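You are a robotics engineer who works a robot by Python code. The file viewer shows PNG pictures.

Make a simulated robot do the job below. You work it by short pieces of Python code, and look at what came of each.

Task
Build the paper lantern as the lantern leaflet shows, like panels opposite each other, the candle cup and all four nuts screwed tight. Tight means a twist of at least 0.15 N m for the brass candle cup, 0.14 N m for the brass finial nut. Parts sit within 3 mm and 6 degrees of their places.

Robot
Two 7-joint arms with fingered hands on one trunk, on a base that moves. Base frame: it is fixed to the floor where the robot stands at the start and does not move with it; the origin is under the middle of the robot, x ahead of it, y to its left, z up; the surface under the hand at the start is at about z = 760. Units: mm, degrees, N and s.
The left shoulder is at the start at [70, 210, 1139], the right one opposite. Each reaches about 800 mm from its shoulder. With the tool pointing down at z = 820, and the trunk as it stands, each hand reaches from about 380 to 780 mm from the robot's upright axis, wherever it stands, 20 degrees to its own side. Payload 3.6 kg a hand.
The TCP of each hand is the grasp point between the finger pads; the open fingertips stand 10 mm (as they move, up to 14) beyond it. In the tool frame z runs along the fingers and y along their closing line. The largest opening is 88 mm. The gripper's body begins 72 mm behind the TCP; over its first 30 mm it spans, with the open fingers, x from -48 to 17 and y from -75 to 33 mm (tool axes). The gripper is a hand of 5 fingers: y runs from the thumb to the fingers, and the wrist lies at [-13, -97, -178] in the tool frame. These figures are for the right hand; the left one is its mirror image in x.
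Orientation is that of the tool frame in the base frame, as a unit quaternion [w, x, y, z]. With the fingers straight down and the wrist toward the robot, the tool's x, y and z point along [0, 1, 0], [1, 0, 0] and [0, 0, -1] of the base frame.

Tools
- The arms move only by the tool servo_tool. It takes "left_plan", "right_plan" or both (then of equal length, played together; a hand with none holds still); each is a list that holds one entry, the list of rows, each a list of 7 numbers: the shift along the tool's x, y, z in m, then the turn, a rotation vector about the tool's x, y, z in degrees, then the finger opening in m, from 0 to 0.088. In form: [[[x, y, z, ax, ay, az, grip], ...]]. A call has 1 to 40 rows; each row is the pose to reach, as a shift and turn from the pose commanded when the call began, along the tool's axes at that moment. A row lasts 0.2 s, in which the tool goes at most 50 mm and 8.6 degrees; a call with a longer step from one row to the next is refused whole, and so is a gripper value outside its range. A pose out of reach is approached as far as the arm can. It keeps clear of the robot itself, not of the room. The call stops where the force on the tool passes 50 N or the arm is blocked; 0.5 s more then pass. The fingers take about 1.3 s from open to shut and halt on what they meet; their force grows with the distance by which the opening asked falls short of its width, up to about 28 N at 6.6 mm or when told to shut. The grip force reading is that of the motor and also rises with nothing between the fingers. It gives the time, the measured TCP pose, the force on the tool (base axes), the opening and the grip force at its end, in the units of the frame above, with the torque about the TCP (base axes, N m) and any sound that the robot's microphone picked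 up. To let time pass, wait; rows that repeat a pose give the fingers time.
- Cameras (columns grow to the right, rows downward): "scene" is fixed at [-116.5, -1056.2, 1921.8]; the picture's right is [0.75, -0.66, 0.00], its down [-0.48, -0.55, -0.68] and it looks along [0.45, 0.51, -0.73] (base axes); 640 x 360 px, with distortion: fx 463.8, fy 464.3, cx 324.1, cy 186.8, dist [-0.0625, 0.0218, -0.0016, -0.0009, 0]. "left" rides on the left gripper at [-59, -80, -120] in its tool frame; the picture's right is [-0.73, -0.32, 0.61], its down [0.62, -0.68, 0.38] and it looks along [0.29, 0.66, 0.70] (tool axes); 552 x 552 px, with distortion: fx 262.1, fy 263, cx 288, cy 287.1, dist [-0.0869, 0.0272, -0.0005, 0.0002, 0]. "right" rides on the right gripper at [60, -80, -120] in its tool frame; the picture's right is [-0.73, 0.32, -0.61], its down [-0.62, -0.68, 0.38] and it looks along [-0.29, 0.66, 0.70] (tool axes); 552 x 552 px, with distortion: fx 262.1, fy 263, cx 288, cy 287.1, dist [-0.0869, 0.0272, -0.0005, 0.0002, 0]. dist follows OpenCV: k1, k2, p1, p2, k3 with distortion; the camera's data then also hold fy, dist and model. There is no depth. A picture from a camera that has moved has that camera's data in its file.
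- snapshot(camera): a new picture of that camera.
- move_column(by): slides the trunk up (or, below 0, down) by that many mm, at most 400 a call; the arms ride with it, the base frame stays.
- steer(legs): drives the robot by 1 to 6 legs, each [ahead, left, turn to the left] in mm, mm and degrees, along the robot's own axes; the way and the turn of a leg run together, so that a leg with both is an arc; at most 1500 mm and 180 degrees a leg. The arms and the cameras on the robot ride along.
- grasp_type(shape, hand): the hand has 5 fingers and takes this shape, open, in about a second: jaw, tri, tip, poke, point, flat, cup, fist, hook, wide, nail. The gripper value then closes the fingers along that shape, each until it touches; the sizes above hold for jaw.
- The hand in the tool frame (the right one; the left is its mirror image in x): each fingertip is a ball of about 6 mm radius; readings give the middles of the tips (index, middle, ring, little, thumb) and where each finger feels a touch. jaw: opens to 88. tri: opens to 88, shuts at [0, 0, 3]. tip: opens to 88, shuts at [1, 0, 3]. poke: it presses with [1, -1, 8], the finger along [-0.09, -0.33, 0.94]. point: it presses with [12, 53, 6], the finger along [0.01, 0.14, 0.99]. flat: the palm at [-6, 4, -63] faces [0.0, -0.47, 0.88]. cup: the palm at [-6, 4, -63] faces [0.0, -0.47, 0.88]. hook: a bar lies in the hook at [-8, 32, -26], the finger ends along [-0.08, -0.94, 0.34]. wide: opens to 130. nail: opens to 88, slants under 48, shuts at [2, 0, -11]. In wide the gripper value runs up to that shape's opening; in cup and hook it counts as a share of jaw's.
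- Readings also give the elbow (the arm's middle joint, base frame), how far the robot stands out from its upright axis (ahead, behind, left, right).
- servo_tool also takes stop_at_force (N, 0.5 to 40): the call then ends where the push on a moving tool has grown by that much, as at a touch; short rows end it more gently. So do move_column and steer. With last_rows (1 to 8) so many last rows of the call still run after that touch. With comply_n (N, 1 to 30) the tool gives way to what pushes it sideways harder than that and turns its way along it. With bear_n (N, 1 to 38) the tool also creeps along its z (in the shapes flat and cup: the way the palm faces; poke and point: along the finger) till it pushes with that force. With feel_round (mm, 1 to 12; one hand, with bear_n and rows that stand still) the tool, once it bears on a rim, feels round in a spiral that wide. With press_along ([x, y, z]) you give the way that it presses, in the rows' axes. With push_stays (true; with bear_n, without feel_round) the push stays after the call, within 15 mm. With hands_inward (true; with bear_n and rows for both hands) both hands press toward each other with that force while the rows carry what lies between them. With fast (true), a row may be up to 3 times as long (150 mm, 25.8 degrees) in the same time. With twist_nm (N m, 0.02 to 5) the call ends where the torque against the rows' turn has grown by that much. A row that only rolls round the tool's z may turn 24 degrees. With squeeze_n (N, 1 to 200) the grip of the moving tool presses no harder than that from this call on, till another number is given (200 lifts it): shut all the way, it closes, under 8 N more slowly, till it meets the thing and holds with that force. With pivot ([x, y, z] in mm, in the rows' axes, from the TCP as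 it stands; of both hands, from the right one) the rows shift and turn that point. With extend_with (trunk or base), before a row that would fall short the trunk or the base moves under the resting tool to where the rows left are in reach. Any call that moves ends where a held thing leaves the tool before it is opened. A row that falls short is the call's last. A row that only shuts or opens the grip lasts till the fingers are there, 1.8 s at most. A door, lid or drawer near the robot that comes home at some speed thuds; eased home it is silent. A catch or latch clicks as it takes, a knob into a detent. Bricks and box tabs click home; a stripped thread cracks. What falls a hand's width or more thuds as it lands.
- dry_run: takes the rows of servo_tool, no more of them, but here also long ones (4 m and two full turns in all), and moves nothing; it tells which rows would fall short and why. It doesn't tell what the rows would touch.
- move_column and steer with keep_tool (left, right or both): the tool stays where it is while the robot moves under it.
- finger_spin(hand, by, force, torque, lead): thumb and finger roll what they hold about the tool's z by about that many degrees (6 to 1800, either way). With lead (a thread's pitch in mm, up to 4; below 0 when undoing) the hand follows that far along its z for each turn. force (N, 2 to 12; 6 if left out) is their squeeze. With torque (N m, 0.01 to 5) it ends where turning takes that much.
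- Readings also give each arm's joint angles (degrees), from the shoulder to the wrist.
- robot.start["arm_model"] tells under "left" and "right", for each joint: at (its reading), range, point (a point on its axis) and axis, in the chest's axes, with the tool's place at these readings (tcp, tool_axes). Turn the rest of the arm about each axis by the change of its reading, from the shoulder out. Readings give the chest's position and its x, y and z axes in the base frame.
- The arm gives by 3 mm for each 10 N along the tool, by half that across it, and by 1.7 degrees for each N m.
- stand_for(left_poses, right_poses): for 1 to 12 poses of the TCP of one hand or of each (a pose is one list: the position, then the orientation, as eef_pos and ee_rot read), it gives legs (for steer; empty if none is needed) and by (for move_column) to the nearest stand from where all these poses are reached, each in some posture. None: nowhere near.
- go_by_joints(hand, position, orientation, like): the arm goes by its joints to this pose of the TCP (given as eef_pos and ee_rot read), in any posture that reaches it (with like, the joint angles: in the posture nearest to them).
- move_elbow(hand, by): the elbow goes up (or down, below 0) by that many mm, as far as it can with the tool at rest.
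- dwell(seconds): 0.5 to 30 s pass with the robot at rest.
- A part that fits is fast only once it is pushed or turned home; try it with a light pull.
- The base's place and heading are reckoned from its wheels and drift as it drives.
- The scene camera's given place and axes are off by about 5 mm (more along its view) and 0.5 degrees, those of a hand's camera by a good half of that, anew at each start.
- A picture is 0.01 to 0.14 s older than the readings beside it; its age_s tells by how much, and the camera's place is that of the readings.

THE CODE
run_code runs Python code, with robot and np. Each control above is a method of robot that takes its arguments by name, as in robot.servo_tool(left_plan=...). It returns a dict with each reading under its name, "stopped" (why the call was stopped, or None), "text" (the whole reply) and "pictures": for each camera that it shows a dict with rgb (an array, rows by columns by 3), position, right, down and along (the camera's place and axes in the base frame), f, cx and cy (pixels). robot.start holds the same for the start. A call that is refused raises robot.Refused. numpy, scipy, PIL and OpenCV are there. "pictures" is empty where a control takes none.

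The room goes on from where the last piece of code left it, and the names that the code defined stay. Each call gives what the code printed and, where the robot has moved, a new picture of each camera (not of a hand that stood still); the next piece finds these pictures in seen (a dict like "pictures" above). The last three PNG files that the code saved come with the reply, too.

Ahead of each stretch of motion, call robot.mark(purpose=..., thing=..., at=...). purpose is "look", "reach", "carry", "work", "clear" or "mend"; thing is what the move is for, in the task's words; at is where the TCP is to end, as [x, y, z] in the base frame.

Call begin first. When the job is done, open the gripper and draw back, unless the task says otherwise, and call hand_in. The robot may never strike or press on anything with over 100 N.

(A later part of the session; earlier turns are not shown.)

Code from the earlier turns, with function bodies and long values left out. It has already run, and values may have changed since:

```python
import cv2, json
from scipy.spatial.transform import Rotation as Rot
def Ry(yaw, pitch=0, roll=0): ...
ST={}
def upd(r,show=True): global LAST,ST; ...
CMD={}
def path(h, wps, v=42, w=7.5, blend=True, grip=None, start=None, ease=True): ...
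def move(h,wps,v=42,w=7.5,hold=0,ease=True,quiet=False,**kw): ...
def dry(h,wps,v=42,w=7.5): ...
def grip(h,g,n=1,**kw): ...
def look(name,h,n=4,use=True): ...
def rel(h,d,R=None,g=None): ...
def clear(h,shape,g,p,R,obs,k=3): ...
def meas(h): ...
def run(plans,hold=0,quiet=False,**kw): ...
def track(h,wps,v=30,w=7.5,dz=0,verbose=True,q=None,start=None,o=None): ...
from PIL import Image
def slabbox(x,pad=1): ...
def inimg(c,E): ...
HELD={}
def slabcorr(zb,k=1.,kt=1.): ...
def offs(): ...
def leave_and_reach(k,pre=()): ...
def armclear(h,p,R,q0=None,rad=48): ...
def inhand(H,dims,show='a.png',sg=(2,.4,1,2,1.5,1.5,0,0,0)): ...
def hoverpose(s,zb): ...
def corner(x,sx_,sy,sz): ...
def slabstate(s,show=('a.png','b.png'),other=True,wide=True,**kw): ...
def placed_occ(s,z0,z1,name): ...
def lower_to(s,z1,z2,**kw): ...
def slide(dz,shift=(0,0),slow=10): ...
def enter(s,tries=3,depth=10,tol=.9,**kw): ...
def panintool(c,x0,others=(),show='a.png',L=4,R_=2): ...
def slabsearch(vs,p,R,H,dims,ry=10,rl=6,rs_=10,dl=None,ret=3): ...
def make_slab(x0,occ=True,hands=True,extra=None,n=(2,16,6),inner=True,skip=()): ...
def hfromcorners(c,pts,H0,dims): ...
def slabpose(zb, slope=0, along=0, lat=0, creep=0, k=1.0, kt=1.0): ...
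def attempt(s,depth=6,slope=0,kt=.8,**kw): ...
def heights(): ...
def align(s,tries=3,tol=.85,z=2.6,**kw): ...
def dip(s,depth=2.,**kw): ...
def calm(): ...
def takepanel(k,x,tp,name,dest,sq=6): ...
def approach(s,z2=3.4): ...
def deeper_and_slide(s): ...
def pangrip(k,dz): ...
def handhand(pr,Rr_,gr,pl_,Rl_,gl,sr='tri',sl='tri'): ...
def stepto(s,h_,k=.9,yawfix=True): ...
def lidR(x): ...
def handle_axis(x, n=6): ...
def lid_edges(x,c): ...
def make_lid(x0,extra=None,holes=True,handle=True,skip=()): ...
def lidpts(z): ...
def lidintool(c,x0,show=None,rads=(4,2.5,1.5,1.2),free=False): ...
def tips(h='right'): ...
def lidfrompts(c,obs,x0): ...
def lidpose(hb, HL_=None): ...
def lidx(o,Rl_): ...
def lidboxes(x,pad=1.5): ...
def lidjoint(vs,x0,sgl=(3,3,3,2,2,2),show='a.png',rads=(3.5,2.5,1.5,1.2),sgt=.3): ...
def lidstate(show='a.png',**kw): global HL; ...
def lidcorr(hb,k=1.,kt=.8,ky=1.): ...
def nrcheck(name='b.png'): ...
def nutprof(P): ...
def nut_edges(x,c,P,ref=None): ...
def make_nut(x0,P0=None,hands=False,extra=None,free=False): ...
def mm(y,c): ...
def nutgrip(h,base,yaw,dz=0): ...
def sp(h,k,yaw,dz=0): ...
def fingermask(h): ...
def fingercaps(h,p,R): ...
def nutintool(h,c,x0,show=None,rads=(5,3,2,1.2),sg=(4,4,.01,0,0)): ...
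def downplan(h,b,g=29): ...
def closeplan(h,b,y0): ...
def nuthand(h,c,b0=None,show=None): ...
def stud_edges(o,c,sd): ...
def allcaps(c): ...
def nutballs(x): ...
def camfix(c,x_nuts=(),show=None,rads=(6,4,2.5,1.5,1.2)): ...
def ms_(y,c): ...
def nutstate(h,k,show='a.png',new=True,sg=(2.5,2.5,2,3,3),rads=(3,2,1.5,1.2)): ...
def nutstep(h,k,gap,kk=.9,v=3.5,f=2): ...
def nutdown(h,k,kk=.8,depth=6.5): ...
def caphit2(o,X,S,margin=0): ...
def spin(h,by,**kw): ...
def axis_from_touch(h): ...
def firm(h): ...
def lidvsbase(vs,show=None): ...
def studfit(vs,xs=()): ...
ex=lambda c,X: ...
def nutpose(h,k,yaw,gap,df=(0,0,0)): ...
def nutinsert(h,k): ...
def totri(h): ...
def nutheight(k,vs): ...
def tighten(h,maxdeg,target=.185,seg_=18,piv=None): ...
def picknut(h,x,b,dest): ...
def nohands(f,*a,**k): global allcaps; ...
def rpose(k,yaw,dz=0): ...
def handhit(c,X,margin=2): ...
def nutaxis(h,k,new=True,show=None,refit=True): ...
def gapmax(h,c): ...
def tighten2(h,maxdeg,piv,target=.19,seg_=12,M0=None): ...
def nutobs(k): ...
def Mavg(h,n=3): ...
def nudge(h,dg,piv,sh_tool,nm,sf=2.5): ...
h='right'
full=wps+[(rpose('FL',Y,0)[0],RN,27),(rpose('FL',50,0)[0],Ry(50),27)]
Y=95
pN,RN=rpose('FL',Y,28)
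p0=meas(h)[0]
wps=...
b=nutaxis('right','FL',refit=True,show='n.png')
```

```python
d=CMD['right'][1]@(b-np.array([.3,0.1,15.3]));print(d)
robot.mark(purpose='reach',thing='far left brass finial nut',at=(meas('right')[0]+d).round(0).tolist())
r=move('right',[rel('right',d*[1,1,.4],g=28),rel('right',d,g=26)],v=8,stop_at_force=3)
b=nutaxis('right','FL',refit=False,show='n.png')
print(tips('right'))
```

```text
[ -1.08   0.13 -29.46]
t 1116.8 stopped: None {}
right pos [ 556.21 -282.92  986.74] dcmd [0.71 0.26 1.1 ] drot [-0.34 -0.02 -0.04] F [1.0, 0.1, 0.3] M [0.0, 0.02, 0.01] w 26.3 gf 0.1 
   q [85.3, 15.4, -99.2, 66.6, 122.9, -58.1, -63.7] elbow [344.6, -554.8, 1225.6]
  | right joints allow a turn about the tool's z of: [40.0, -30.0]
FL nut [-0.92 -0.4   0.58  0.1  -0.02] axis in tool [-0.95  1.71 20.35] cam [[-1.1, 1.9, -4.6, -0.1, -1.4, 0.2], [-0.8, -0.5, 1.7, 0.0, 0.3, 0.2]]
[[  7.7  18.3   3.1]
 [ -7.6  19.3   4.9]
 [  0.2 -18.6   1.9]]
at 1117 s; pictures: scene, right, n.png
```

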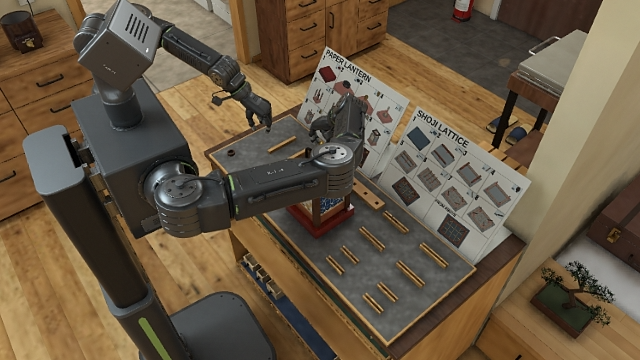

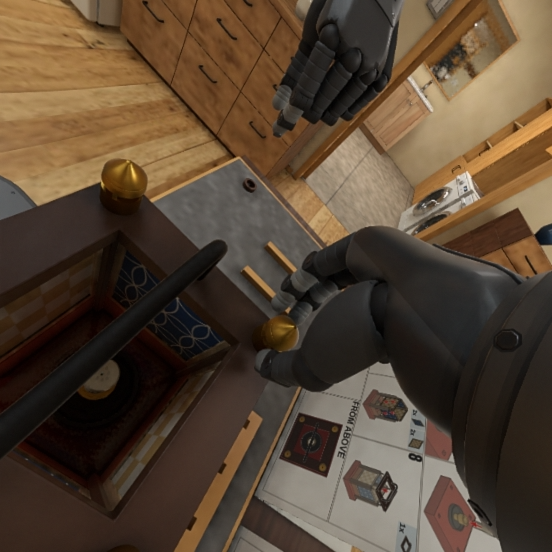

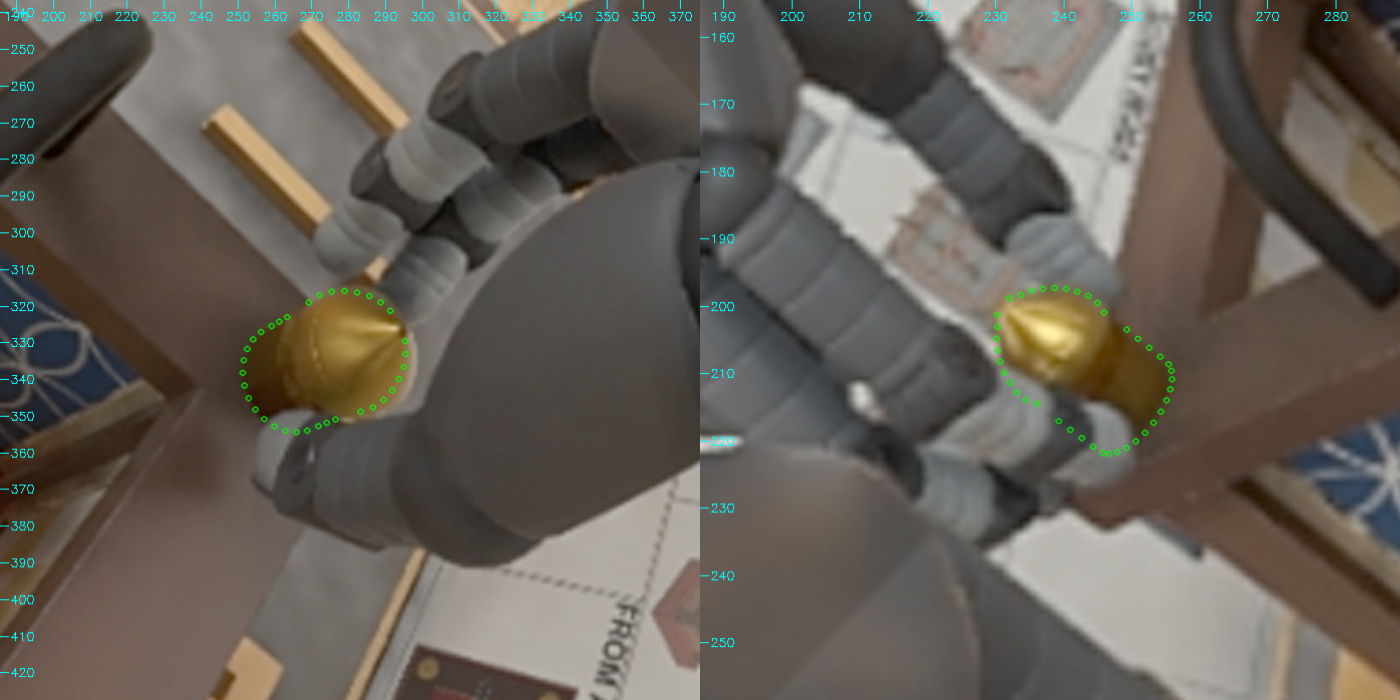

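```python
def tighten4(h,maxdeg,piv,target=.195,seg_=10):
    tot=0;first=True
    while tot<maxdeg-2:
        Rm=meas(h)[1];F=Rm.T@np.array(ST[h+'_wrist_force']);M=0 if first else ST[h+'_moment'][2]
        sh=np.zeros(3) if first else np.array([np.clip(-.3*F[0],-.9,.9)*(abs(F[0])>1.2),np.clip(.2*F[1],-.5,.5)*(abs(F[1])>1.5),0]);first=False
        r=nudge(h,min(seg_,maxdeg-tot),piv,sh,max(target-max(M,0),.035),sf=4)
        tot+=-np.degrees(Rot.from_matrix(meas(h)[1]@Rm.T).as_rotvec()[2])
        T=[t for t in ST[h+'_touch'] if t];g=gapmax(h,piv);Fn=np.linalg.norm(ST[h+'_wrist_force'][:2])
        if (r['stopped'] and 'torque' in r['stopped']) or len(T)<3 or g>162 or Fn>3.8 or ST[h+'_moment'][2]>=target: print('end',g,Fn);break
    return r,tot
ok=firm('right');print(ok,tips('right'),ST['right_touch'])
a=axis_from_touch('right')
if ok and a is not None and abs(a[0]-.2)<1.8:
    robot.mark(purpose='work',thing='far left brass finial nut',at=meas('right')[0].round(0).tolist())
    r,tot=tighten4('right',48,[.4,.4,0]);print(tot,tips('right'),ST['right_joint angles'])
b=nutaxis('right','FL',refit=False,show='n.png')
```

```text
t 1118.5 stopped: None {}
right pos [ 555.61 -282.02  987.74] dcmd [0.11 1.16 2.1 ] drot [-0.34 -0.02 -0.04] F [0.1, 1.4, 0.4] M [0.01, -0.03, 0.01] w 11.1 gf 5.7 
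   q [85.2, 15.3, -99.1, 66.5, 122.9, -58.1, -63.8] elbow [342.4, -554.6, 1225.2]
  | left_mean force: [-0.05, -0.11, -0.17]
  | right_mean force: [0.02, 0.76, 0.17]
  | right_touch: [[6.5, 5.2, 3.7], [-5.3, 5.5, 3.7], -, -, [-0.5, -13.0, 0.8]]
  | right joints allow a turn about the tool's z of: [40.0, -30.0]
axis [ 0.38 -2.86] [0.1 1.4 0.4]
t 1119.2 stopped: None {}
right pos [ 555.81 -282.12  987.64] dcmd [0.31 1.06 2.  ] drot [-0.34  0.09 -0.27] F [0.8, 0.8, 0.9] M [0.06, 0.01, 0.0] w 9.1 gf 14.2 
   q [85.2, 15.4, -99.1, 66.5, 122.9, -58.1, -63.8] elbow [342.6, -555.7, 1224.5]
  | left_mean force: [-0.11, 0.02, 0.07]
  | right_mean force: [0.17, 1.2, 0.9]
  | right_touch: [[6.5, 5.2, 3.5], [-5.0, 5.2, 5.2], -, -, [-0.1, -12.6, 1.4]]
  | right joints allow a turn about the tool's z of: [40.0, -30.0]
axis [ 0.78 -2.83] [0.17, 1.2, 0.9] [0.06, 0.01, 0.0]
True [[  8.4   8.1   3.4]
 [ -8.4   8.2   3.6]
 [ -0.3 -16.4   2.1]] [[6.5, 5.2, 3.5], [-5.0, 5.2, 5.2], None, None, [-0.1, -12.6, 1.4]]
t 1121.3 turned 10.0 stopped in row 5 (right hand): the force on the tool changed by as much as was asked; the commanded pose now lies on the row's line, as far along as the tool got F [2.  1.8 1.1] Ftool [-1.8  2.  -1.1] M [0.03, -0.04, -0.04] touch [[8.3, 7.8, 3.8], [-4.5, 2.5, 5.9], [1.2, -10.6, 1.2]] gf 16.3 [ 559.01 -283.41  986.04] {}
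t 1122.9 turned 9.8 None F [ 5.6 -1.1  1.5] Ftool [-5.7  0.4 -1.5] M [0.12, -0.15, 0.01] touch [[3.4, 8.0, 4.3], [-4.6, 2.9, 7.2], [-1.4, -11.6, -0.4]] gf 20.3 [ 558.41 -283.21  987.84] {}
end 179.44776862342476 5.70701322935211
19.75854070293612 [[  2.5  10.2   3. ]
 [ -9.6   4.9   2.8]
 [ -2.5 -13.8   2.4]] [89.7, 19.8, -106.3, 78.4, 114.9, -41.4, -36.9]
FL nut [-0.92 -0.4   0.58  0.1  -0.02] axis in tool [ 3.04 -2.5  14.36] cam [[-0.6, -1.7, 3.0, -0.3, -0.2, -0.1], [-0.9, -0.6, 0.7, -0.0, 0.0, 0.2]]
at 1123 s; pictures: scene, right, n.png
```

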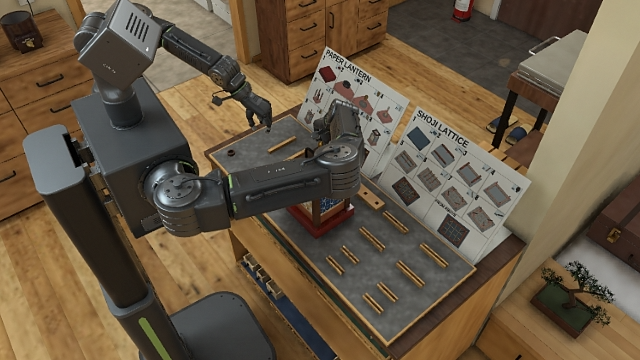

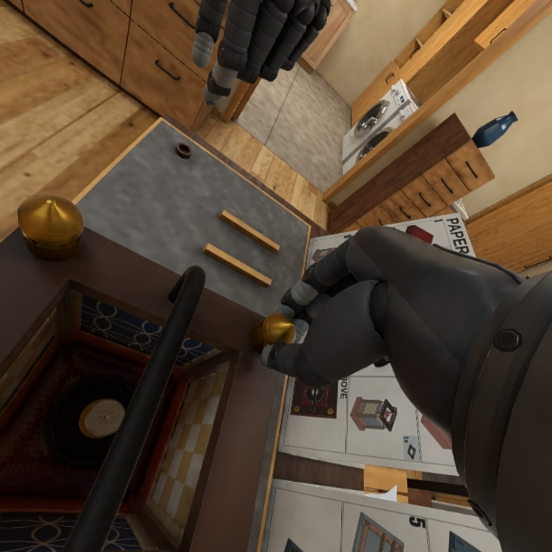

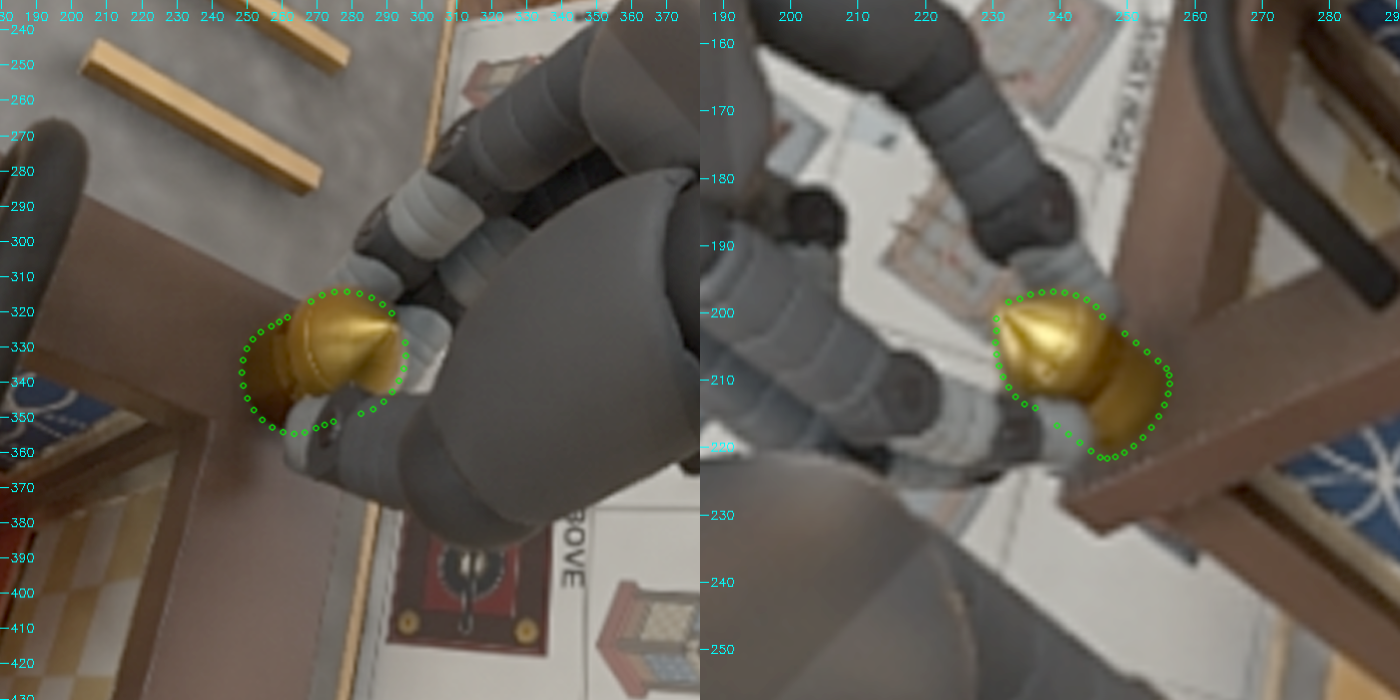

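```python
robot.mark(purpose='mend',thing='far left brass finial nut',at=meas('right')[0].round(0).tolist())
r=grip('right',28,squeeze_n=3)
b=nutaxis('right','FL',refit=False,show='n.png');print(tips('right'))
```

```text
t 1125.4 stopped: None {}
right pos [ 557.21 -283.41  987.44] dcmd [-1.21 -0.39  1.4 ] drot [0.17 0.2  0.21] F [0.1, 0.0, 0.1] M [0.0, 0.0, -0.04] w 27.5 gf 0.0 
   q [89.6, 19.9, -106.2, 78.5, 115.0, -41.4, -37.0] elbow [337.9, -576.8, 1241.0]
  | left_mean force: [-0.1, 0.06, -0.11]
  | right_mean force: [1.02, -0.09, 0.07]
  | right joints allow a turn about the tool's z of: [20.0, -50.0]
FL nut [-0.92 -0.4   0.58  0.1  -0.02] axis in tool [ 1.26 -1.27 16.34] cam [[-0.0, -1.0, 2.2, -0.2, 0.1, 0.1], [-0.8, -0.4, 1.3, -0.0, 0.4, 0.2]]
[[  7.3  20.1   3.1]
 [ -6.1  20.3   3.2]
 [  0.3 -21.5   3.5]]
at 1125 s; pictures: scene, right, n.png
```

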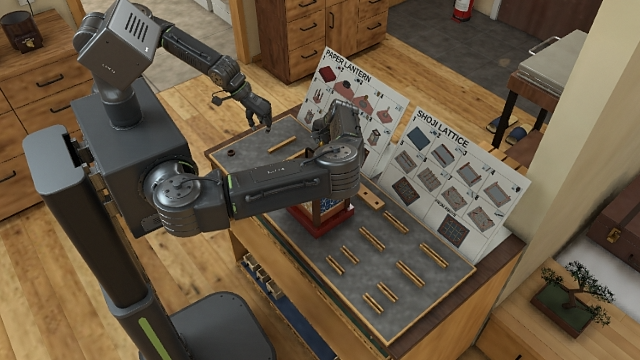

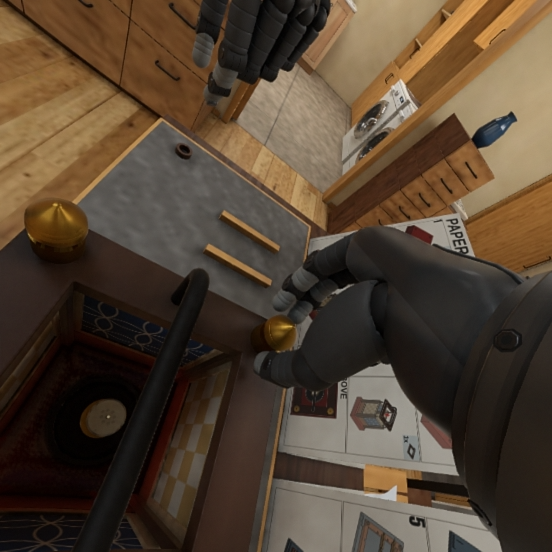

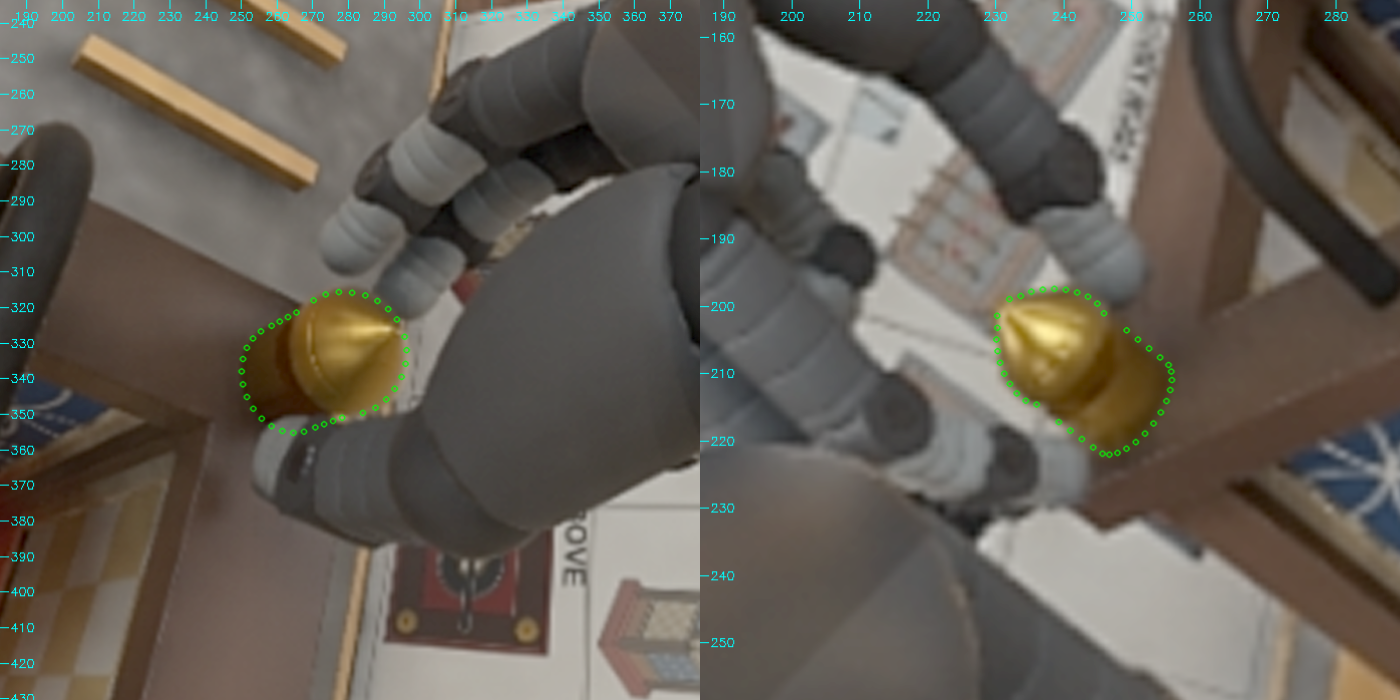

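```python
h='right';m,Rm=meas(h);cN=m+Rm@np.r_[b[:2],0];print(cN)
# true commanded pose differs from my bookkeeping after a force stop; rows are relative, so work in offsets
tgt=np.array([.3,.3,15.2]);d=Rm@(b-tgt)
p0=CMD[h][0];pT=p0+d
robot.mark(purpose='reach',thing='far left brass finial nut',at=(m+d).round(0).tolist())
yaw=np.degrees(np.arctan2(Rm[1,1],Rm[0,1]));print(yaw)
ps=path(h,[(pT,Ry(82),32),(pT,Ry(113),32)],w=6)+[(pT,Ry(y),g) for y,g in((113,31),(111,30),(109,28),(107,27),(105,26))]
r=run({h:ps},stop_at_force=3,squeeze_n=200)
b=nutaxis('right','FL',refit=False,show='n.png');print(tips('right'))
```

```text
[ 555.67 -284.31  987.44]
74.96719887749236
t 1128.9 stopped: None {}
right pos [ 555.22 -284.02  986.04] dcmd [-1.87  0.27  1.15] drot [0.2  0.25 0.43] F [-0.1, -1.2, 0.2] M [0.01, -0.02, 0.01] w 25.4 gf 0.1 
   q [83.2, 11.9, -96.0, 58.8, 124.7, -67.6, -76.2] elbow [347.7, -536.7, 1217.2]
  | right joints allow a turn about the tool's z of: [50.0, -20.0]
FL nut [-0.92 -0.4   0.58  0.1  -0.02] axis in tool [ 0.16 -0.11 13.36] cam [[0.3, -1.1, 3.4, -0.3, -0.3, 0.1], [-0.7, -0.4, 1.3, -0.0, 0.4, 0.2]]
[[  7.7  19.9   3.3]
 [ -6.8  18.7   3.3]
 [ -0.8 -18.6   2.9]]
at 1129 s; pictures: scene, right, n.png
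```

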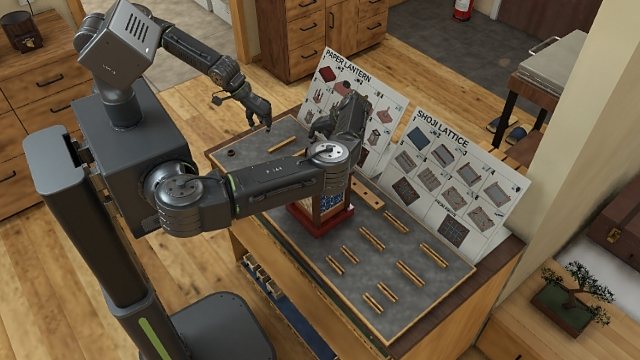

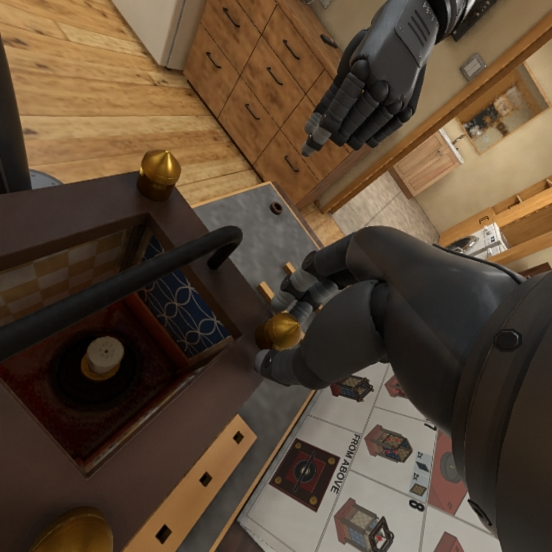

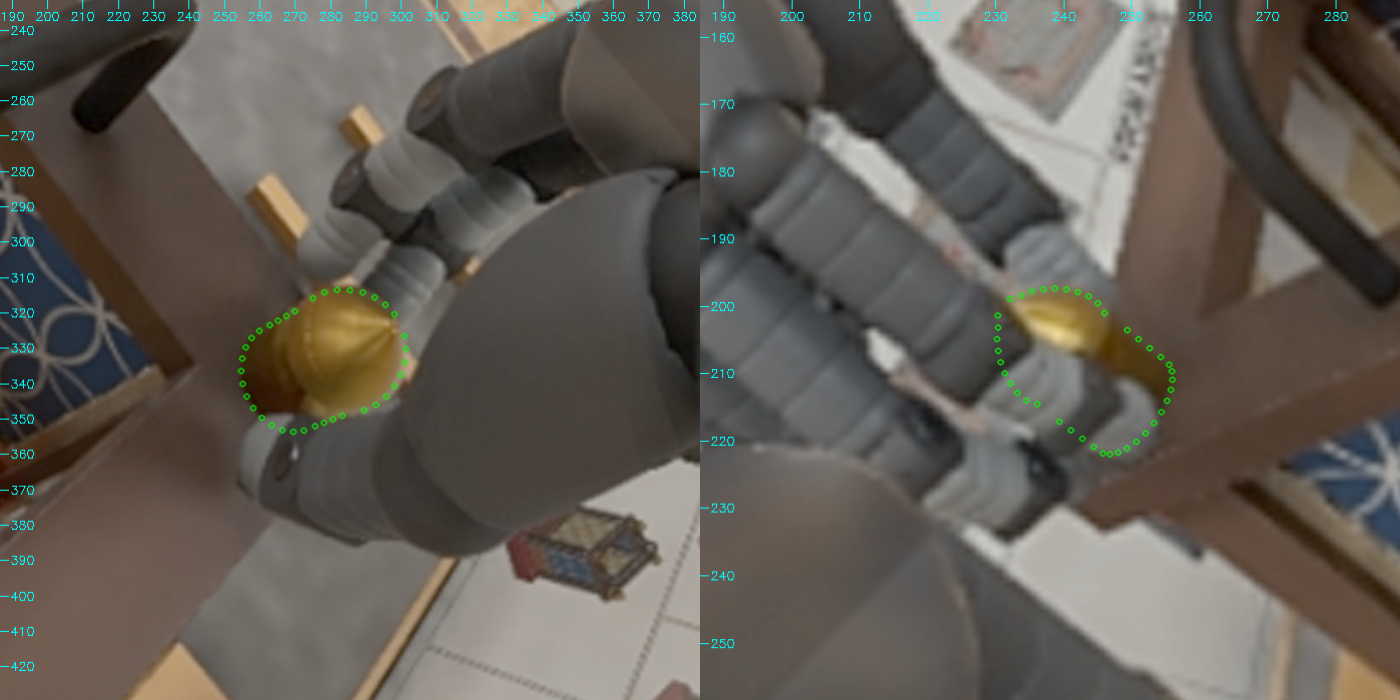

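```python
def nutb(h,k,cN):
    b=nutaxis(h,k,refit=False);d=HELD['vs'][0]['dfix'];m,Rm=meas(h);bf=Rm.T@(cN-m)
    if not(.8<d[2]<5.2) or np.abs(d[3:5]).max()>.9 or np.abs(b-bf)[:2].max()>2.5: print('  vision doubtful, FK',bf);return bf
    return b
def tighten5(h,k,cN,maxdeg,target=.195,seg_=8,b=None,first=True):
    tot=0
    while tot<maxdeg-2:
        Rm=meas(h)[1];M=0 if first else ST[h+'_moment'][2];first=False
        e=b[:2]-[.3,.3];sh=np.r_[np.clip(e*[.7,.5],-1.2,1.2)*(np.abs(e)>.5),0]
        r=nudge(h,min(seg_,maxdeg-tot),[b[0],b[1],0],sh,max(target-max(M,0),.035),sf=3.5)
        tot+=-np.degrees(Rot.from_matrix(meas(h)[1]@Rm.T).as_rotvec()[2])
        b=nutb(h,k,cN)
        T=[t for t in ST[h+'_touch'] if t];g=gapmax(h,b);Fn=np.linalg.norm(ST[h+'_wrist_force'][:2])
        if (r['stopped'] and 'torque' in r['stopped']) or len(T)<3 or g>166 or Fn>3.8 or abs(b[0]-.3)>2.4 or ST[h+'_moment'][2]>=target: print('end gap %.0f F %.1f'%(g,Fn));break
    return r,tot,b
m,Rm=meas(h);cN=m+Rm@b
r=run({h:[rel(h,[0,0,1.],g=22)]},quiet=True)
ok=firm(h)
if ST[h+'_gripper_force']<18: r=grip(h,0,n=2,quiet=True)
print(ok,tips(h),ST['right_touch'],ST[h+'_gripper_force'])
b=nutb(h,'FL',cN)
if ok and abs(b[0]-.3)<1.3 and abs(b[1]-.3)<2:
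    robot.mark(purpose='work',thing='far left brass finial nut',at=meas('right')[0].round(0).tolist())
    r,tot,b=tighten5(h,'FL',cN,46,b=b);print(tot,tips(h),ST['right_joint angles'])
b_=nutaxis('right','FL',refit=False,show='n.png',new=False)
```

```text
t 1131.3 stopped: None {}
right pos [ 556.42 -283.82  987.44] dcmd [-0.68  0.47  1.55] drot [0.32 0.27 0.32] F [0.5, -1.0, 0.9] M [-0.02, 0.02, 0.0] w 11.8 gf 7.3 
   q [83.3, 12.0, -95.8, 58.8, 124.7, -67.7, -76.0] elbow [349.6, -538.4, 1216.9]
  | left_mean force: [-0.13, 0.18, 0.06]
  | right_mean force: [0.46, -0.37, 0.54]
  | right_touch: [[5.1, 7.5, 3.8], [-4.8, 8.3, 3.9], -, -, [-0.6, -9.8, 3.4]]
  | right joints allow a turn about the tool's z of: [50.0, -20.0]
axis [-0.62 -0.36] [ 0.5 -1.   0.9]
t 1132.1 stopped: None {}
right pos [ 556.02 -284.72  987.54] dcmd [-1.07 -0.43  1.65] drot [0.32 0.27 0.2 ] F [2.6, -0.6, 1.1] M [0.06, -0.02, -0.08] w 11.5 gf 19.1 
   q [83.3, 12.0, -95.8, 58.9, 124.6, -67.6, -76.0] elbow [349.6, -538.4, 1216.9]
  | left_mean force: [-0.03, -0.14, 0.02]
  | right_mean force: [1.66, -0.73, 1.26]
  | right_touch: [[7.3, 8.0, 3.6], [-2.9, 9.3, 7.6], -, -, [1.4, -10.1, 2.6]]
  | right joints allow a turn about the tool's z of: [50.0, -20.0]
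axis [1.14 0.04] [1.66, -0.73, 1.26] [0.06, -0.02, -0.08]
True [[  8.3  11.2   2.5]
 [ -5.3  10.6   2.9]
 [ -0.2 -11.4   2.7]] [[7.3, 8.0, 3.6], [-2.9, 9.3, 7.6], None, None, [1.4, -10.1, 2.6]] 19.1
FL nut [-0.92 -0.4   0.58  0.1  -0.02] axis in tool [ 1.12 -0.77 13.62] cam [[-0.4, -2.1, 5.0, -0.1, -0.5, 0.1], [-0.9, -0.1, 1.2, -0.2, 0.3, 0.2]]
t 1133.4 turned 7.5 None F [ 1.3 -0.2  2. ] Ftool [-1.3 -0.4 -2. ] M [0.05, 0.04, 0.01] touch [[7.3, 8.0, 3.0], [-3.7, 9.8, 6.2], [-0.2, -8.6, 1.5]] gf 20.6 [ 554.42 -285.92  987.04] {}
FL nut [-0.92 -0.4   0.58  0.1  -0.02] axis in tool [ 0.03  0.73 15.47] cam [[-0.0, -0.8, 2.7, -0.3, 0.0, -0.1], [-0.8, -0.2, 1.2, -0.2, 0.4, 0.2]]
t 1134.8 turned 8.4 None F [ 1.8 -1.1  3.3] Ftool [-1.8 -1.1 -3.3] M [0.12, -0.01, 0.08] touch [[6.9, 8.1, 2.6], [-2.4, 9.7, 7.1], [-1.1, -8.9, 0.8]] gf 20.4 [ 556.72 -284.72  987.84] {}
FL nut [-0.92 -0.4   0.58  0.1  -0.02] axis in tool [ 1.07  0.81 15.98] cam [[0.5, -0.0, 3.7, -0.1, 0.1, 0.2], [-0.8, -0.1, 1.2, -0.1, 0.4, 0.1]]
t 1136.3 turned 7.8 None F [ 2.2 -1.6  2.2] Ftool [-2.4 -1.3 -2.2] M [0.1, 0.02, 0.21] touch [[6.3, 9.4, 1.9], [-6.6, 9.0, 5.7], [-1.0, -9.2, 1.2]] gf 20.2 [ 554.42 -284.82  986.34] {}
FL nut [-0.92 -0.4   0.58  0.1  -0.02] axis in tool [-0.2   1.73 15.57] cam [[0.3, -0.1, 2.4, -0.3, 0.1, 0.1], [-0.9, 0.3, 1.3, -0.3, 0.3, 0.1]]
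end gap 138 F 2.7
23.663976975127124 [[  8.1  11.3   2.4]
 [ -9.5   9.9   1.7]
 [  0.  -10.6   2.3]] [86.2, 19.4, -101.8, 74.9, 116.8, -47.5, -46.5]
FL nut [-0.92 -0.4   0.58  0.1  -0.02] axis in tool [-0.2   1.73 15.57] cam [[0.3, -0.1, 2.4, -0.3, 0.1, 0.1], [-0.9, 0.3, 1.3, -0.3, 0.3, 0.1]]
at 1136 s; pictures: scene, right, n.png
```

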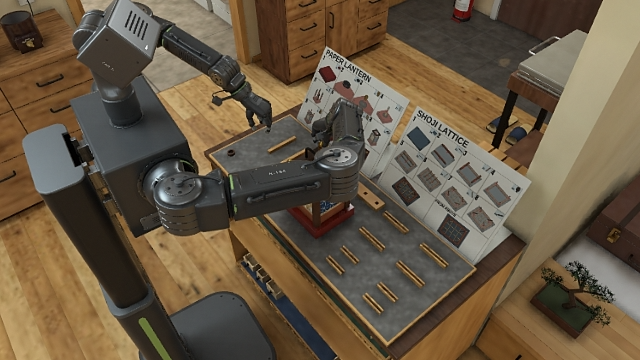

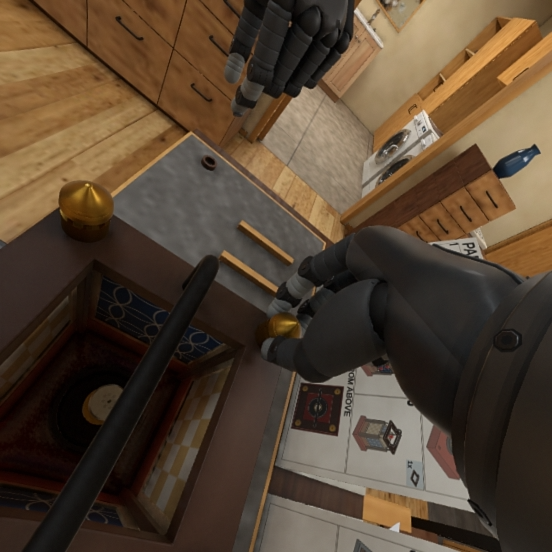

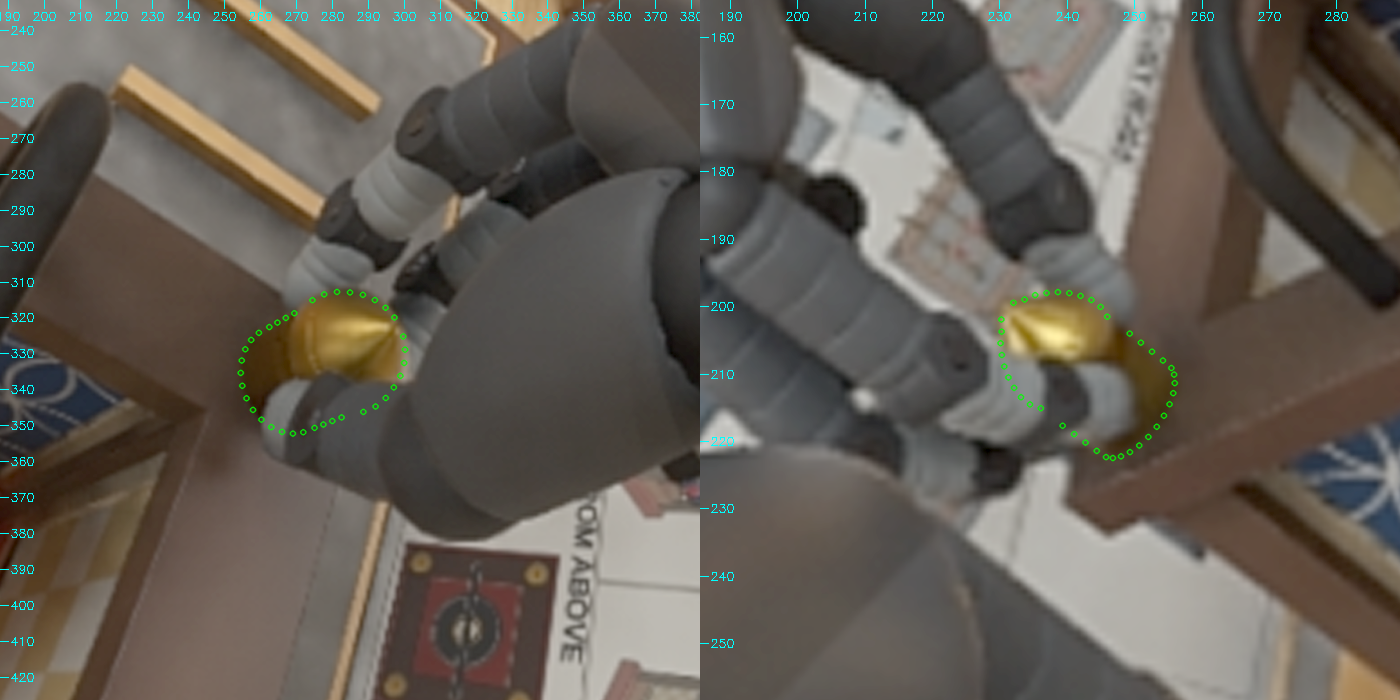

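```python
o=[]
for i in range(3):
    r=upd(robot.dwell(seconds=0.5),False);o.append(ST[h+'_moment'][2]);print(ST['time_s'],ST[h+'_mean force'],ST[h+'_moment'],ST[h+'_touch'])
    a=axis_from_touch(h)
    if np.linalg.norm(ST[h+'_mean force'][:2])>3.6 or a is None or abs(a[0])>2.8: break
print(np.mean(o))
b=nutb(h,'FL',cN)
```

```text
1136.8 [2.9, -1.42, 2.69] [0.04, -0.07, 0.16] [[5.5, 8.8, 2.2], [-7.8, 8.1, 6.1], None, None, [0.3, -9.5, 0.5]]
1137.3 [3.24, -1.59, 3.1] [0.09, -0.04, 0.17] [[6.3, 8.4, 2.0], [-7.2, 8.8, 6.1], None, None, [0.5, -8.5, 0.8]]
0.165
FL nut [-0.92 -0.4   0.58  0.1  -0.02] axis in tool [-0.25  1.69 15.56] cam [[0.3, -0.1, 2.4, -0.3, 0.0, 0.2], [-1.0, 0.4, 1.4, -0.3, 0.3, 0.1]]
at 1137 s; pictures: scene
```

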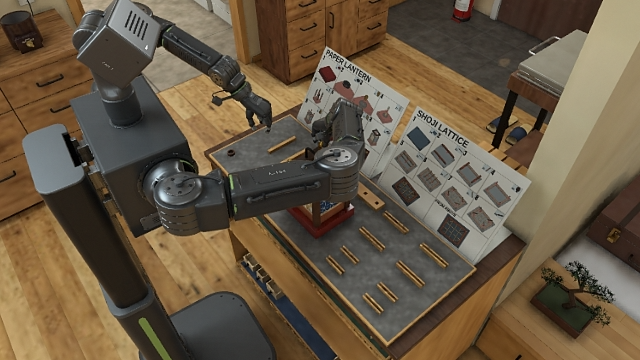

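```python
r=nudge(h,6,[0,1.5,0],[-.5,0,-.2],.035,sf=3.5)
b=nutb(h,'FL',cN);b_=nutaxis('right','FL',refit=False,show='n.png',new=False)
```

```text
t 1138.6 turned 6.1 None F [ 3.  -1.5  2.2] Ftool [-3.3 -0.7 -2.2] M [0.05, -0.08, 0.11] touch [[6.8, 9.0, 2.1], [-5.7, 8.1, 6.5], [0.6, -9.0, 1.2]] gf 19.9 [ 554.92 -284.72  986.34] {}
FL nut [-0.92 -0.4   0.58  0.1  -0.02] axis in tool [ 0.35  1.61 15.56] cam [[-1.1, 1.4, 4.2, -0.4, 0.1, 0.2], [-0.8, 0.2, 1.2, -0.3, 0.3, 0.1]]
FL nut [-0.92 -0.4   0.58  0.1  -0.02] axis in tool [ 0.35  1.61 15.56] cam [[-1.1, 1.4, 4.2, -0.4, 0.1, 0.2], [-0.8, 0.2, 1.2, -0.3, 0.3, 0.1]]
at 1139 s; pictures: scene, right, n.png
```

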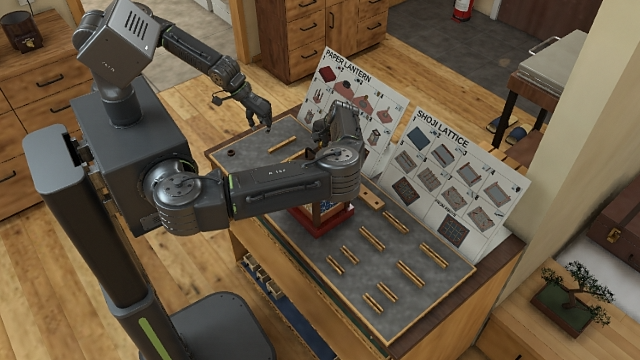

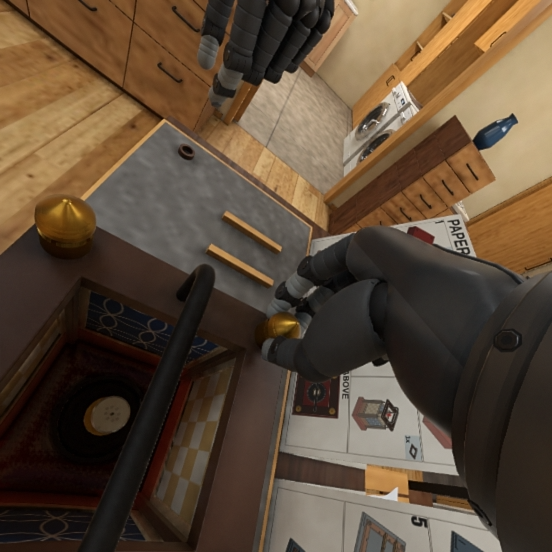

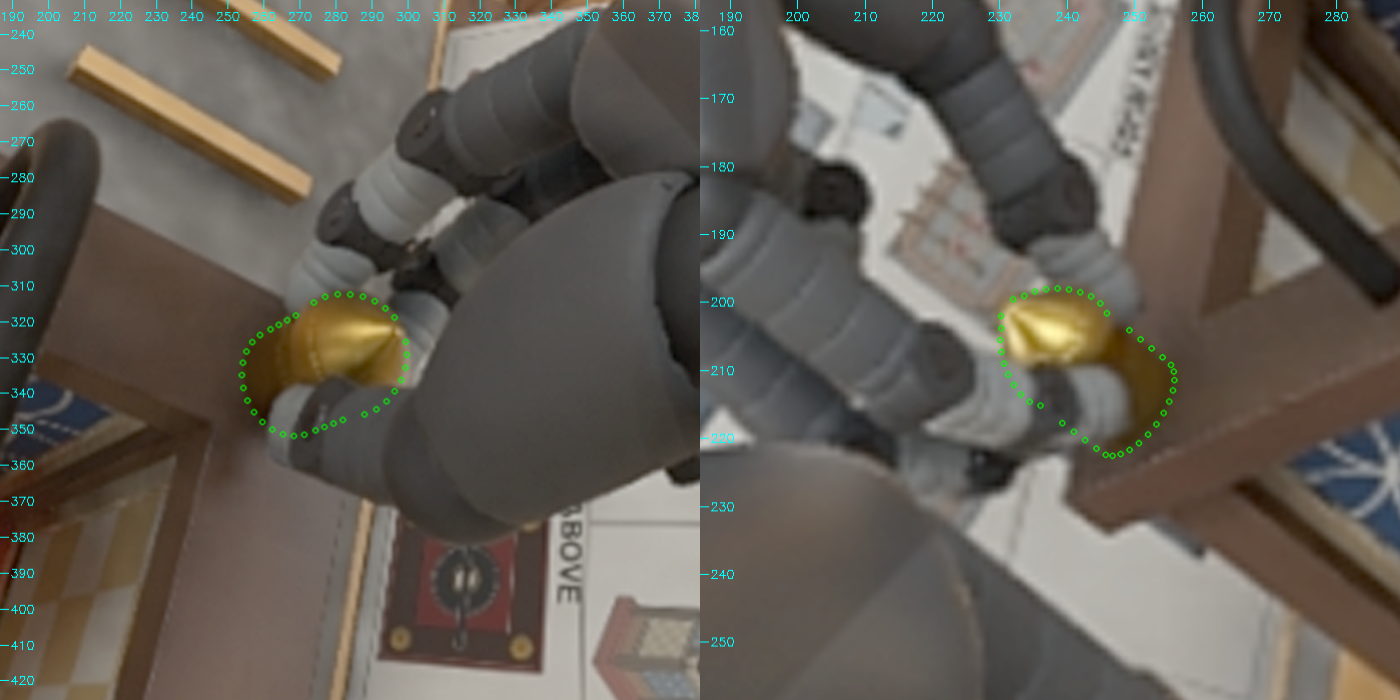

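```python
r,tot,b=tighten5(h,'FL',cN,24,b=b,first=False);print(tot,tips(h),ST['right_joint angles'])
b_=nutaxis('right','FL',refit=False,show='n.png',new=False)
```

```text
t 1140.0 turned 7.8 None F [ 1.8 -1.5 -1. ] Ftool [-2.2 -0.7  1. ] M [0.1, -0.14, 0.18] touch [[6.8, 7.7, 1.5], [-6.3, 9.3, 5.7], [-0.9, -9.0, -0.4]] gf 19.9 [ 554.52 -284.82  986.34] {}
FL nut [-0.92 -0.4   0.58  0.1  -0.02] axis in tool [ 0.15  1.85 15.86] cam [[0.5, 0.3, 2.6, -0.4, 0.2, 0.2], [-0.9, 0.2, 1.4, -0.2, 0.3, 0.1]]
t 1141.6 turned 6.4 stopped in row 4 (right hand): the force on the tool changed by as much as was asked; the commanded pose now lies on the row's line, as far along as the tool got F [ 3.1 -2.1  1.1] Ftool [-3.7 -0.3 -1.1] M [0.2, 0.0, 0.17] touch [[6.8, 7.9, 7.4], [-7.0, 7.5, 6.4], [-1.5, -8.2, 0.2]] gf 20.4 [ 555.02 -284.42  986.84] {}
FL nut [-0.92 -0.4   0.58  0.1  -0.02] axis in tool [ 0.88  0.79 14.94] cam [[0.2, 0.9, 4.5, -0.5, 0.2, 0.3], [-1.3, 2.0, 2.2, -0.7, 0.2, 0.3]]
t 1143.1 turned 7.8 None F [ 1.7 -1.6  0.9] Ftool [-2.3 -0.3 -0.9] M [0.25, 0.02, 0.2] touch [[8.2, 8.5, 6.6], [-6.9, 6.6, 6.8], [-0.6, -8.5, 0.1]] gf 19.7 [ 555.32 -284.62  986.64] {}
FL nut [-0.92 -0.4   0.58  0.1  -0.02] axis in tool [ 1.    1.14 14.98] cam [[-0.1, 0.1, 3.9, -0.5, 0.3, 0.3], [-0.8, 1.7, 1.8, -0.8, 0.3, 0.2]]
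end gap 135 F 2.3
21.908223287412206 [[  9.7   7.6   2.3]
 [-10.5   8.5   1.6]
 [ -0.9 -11.    2.4]] [98.4, 19.5, -119.3, 89.0, 94.0, -26.5, 8.0]
FL nut [-0.92 -0.4   0.58  0.1  -0.02] axis in tool [ 1.    1.14 14.98] cam [[-0.1, 0.1, 3.9, -0.5, 0.3, 0.3], [-0.8, 1.7, 1.8, -0.8, 0.3, 0.2]]
at 1143 s; pictures: scene, right, n.png
```

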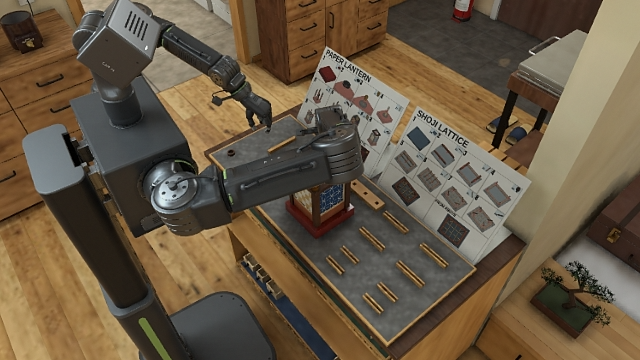

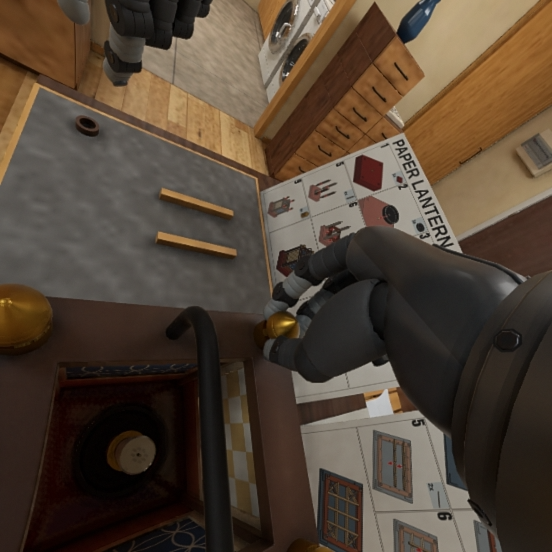

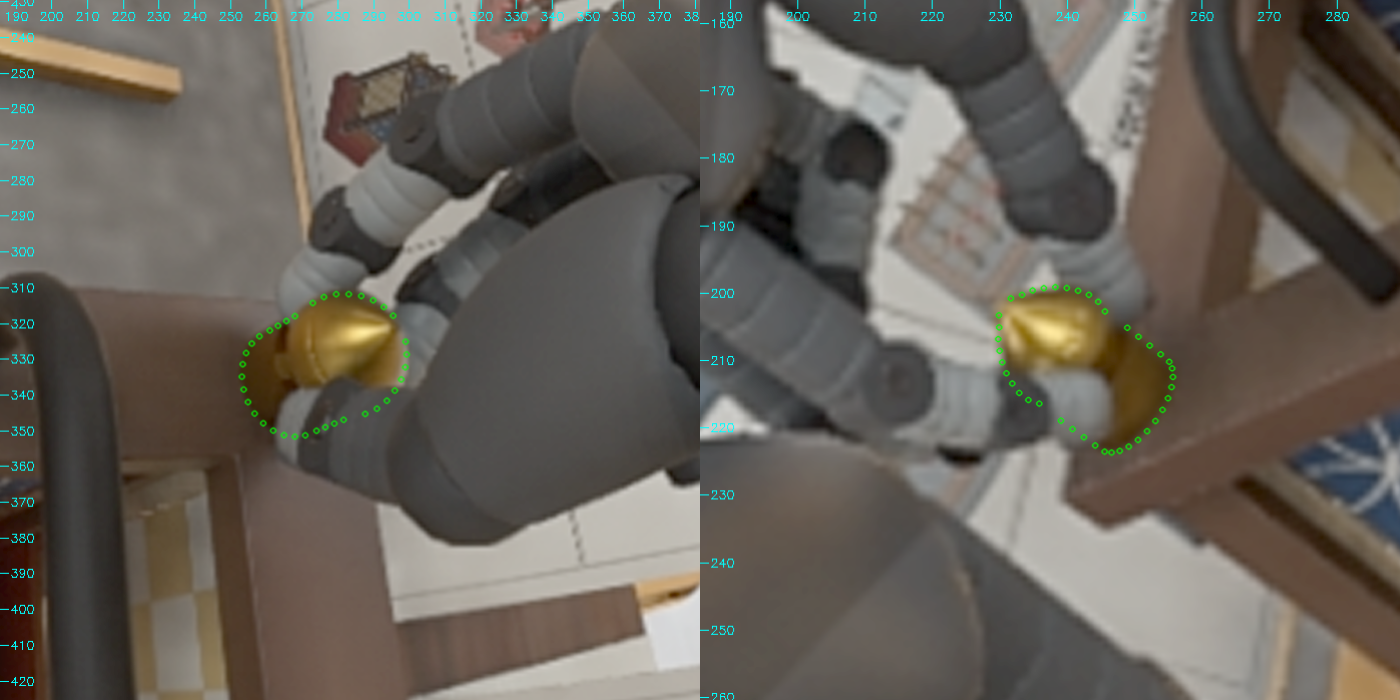

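```python
print(Mavg(h,2),ST['right_touch'])
print([k for k in ST if not k.startswith(('left_','right_','stopped'))])
```

```text
1143.6 [1.52, -1.45, 2.08] [0.22, 0.0, 0.19] [[7.5, 8.8, 7.8], [-6.4, 7.2, 6.5], [-1.5, -8.8, -0.4]]
1144.1 [2.14, -1.74, 1.63] [0.21, 0.03, 0.19] [[8.6, 9.4, 7.3], [-6.8, 7.4, 5.6], [0.1, -9.0, 0.4]]
0.19 [[8.6, 9.4, 7.3], [-6.8, 7.4, 5.6], None, None, [0.1, -9.0, 0.4]]
['time_s', 'trunk travel left (down, up)', 'robot x, y, heading', 'stands out', 'chest position', 'chest axes', 'arm_model', "left joints allow a turn about the tool's z of", 'cut short', "right joints allow a turn about the tool's z of", 'fingers rolled', 'strokes']
at 1144 s; pictures: scene
```

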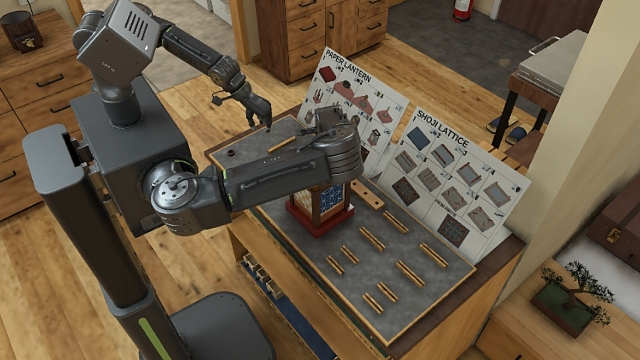

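```python
p0=meas(h)[0];Ra=CMD[h][1];off=CMD[h][0]-p0
pE=np.array([560,-490,1030.])
wps=[(np.r_[p0[:2],1008]+off,Ra,33),(np.r_[p0[0]+3,p0[1]-12,1036]+off,Ra,36),(np.array([565,-400,1044.]),Ry(64),50),(pE,Ry(72),70)]
dry(h,wps,v=30)
print(min(clear(h,'tri',ps[2],ps[0],ps[1],nutobs('FL'),1)[0] for ps in path(h,wps,v=10)))
robot.mark(purpose='clear',thing='paper lantern',at=pE.tolist())
r=grip(h,32,squeeze_n=200,quiet=True)
r=move(h,wps,v=30)
cR=look('finR','right',use=False);cL=look('finL','left',use=False)
Image.fromarray(np.hstack([cv2.resize(cR['rgb'],(1000,1000),interpolation=cv2.INTER_CUBIC),cv2.resize(cL['rgb'],(1000,1000),interpolation=cv2.INTER_CUBIC)])).save('fin.png')
```

```text
10 every row is in reach
right fingertips at the last pose, as now bent (base frame): [[550.0, -480.0, 1031.0], [569.0, -485.0, 1031.0], [575.0, -500.0, 1088.0], [585.0, -504.0, 1092.0], [554.0, -501.0, 1031.0]]
(19.5, 'bar', 'thumb')
t 1148.9 stopped: None {}
right pos [ 561.71 -488.41 1035.42] dcmd [1.71 1.59 5.42] drot [-0.86  0.36  0.08] F [0.7, 0.1, 0.6] M [-0.01, 0.0, 0.01] w 68.6 gf 0.1 
   q [90.7, 43.5, -99.9, 77.3, 122.7, -57.9, -57.3] elbow [265.8, -682.6, 1261.5]
  | right joints allow a turn about the tool's z of: [170.0, -30.0]
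at 1149 s; pictures: scene, right, fin.png
```

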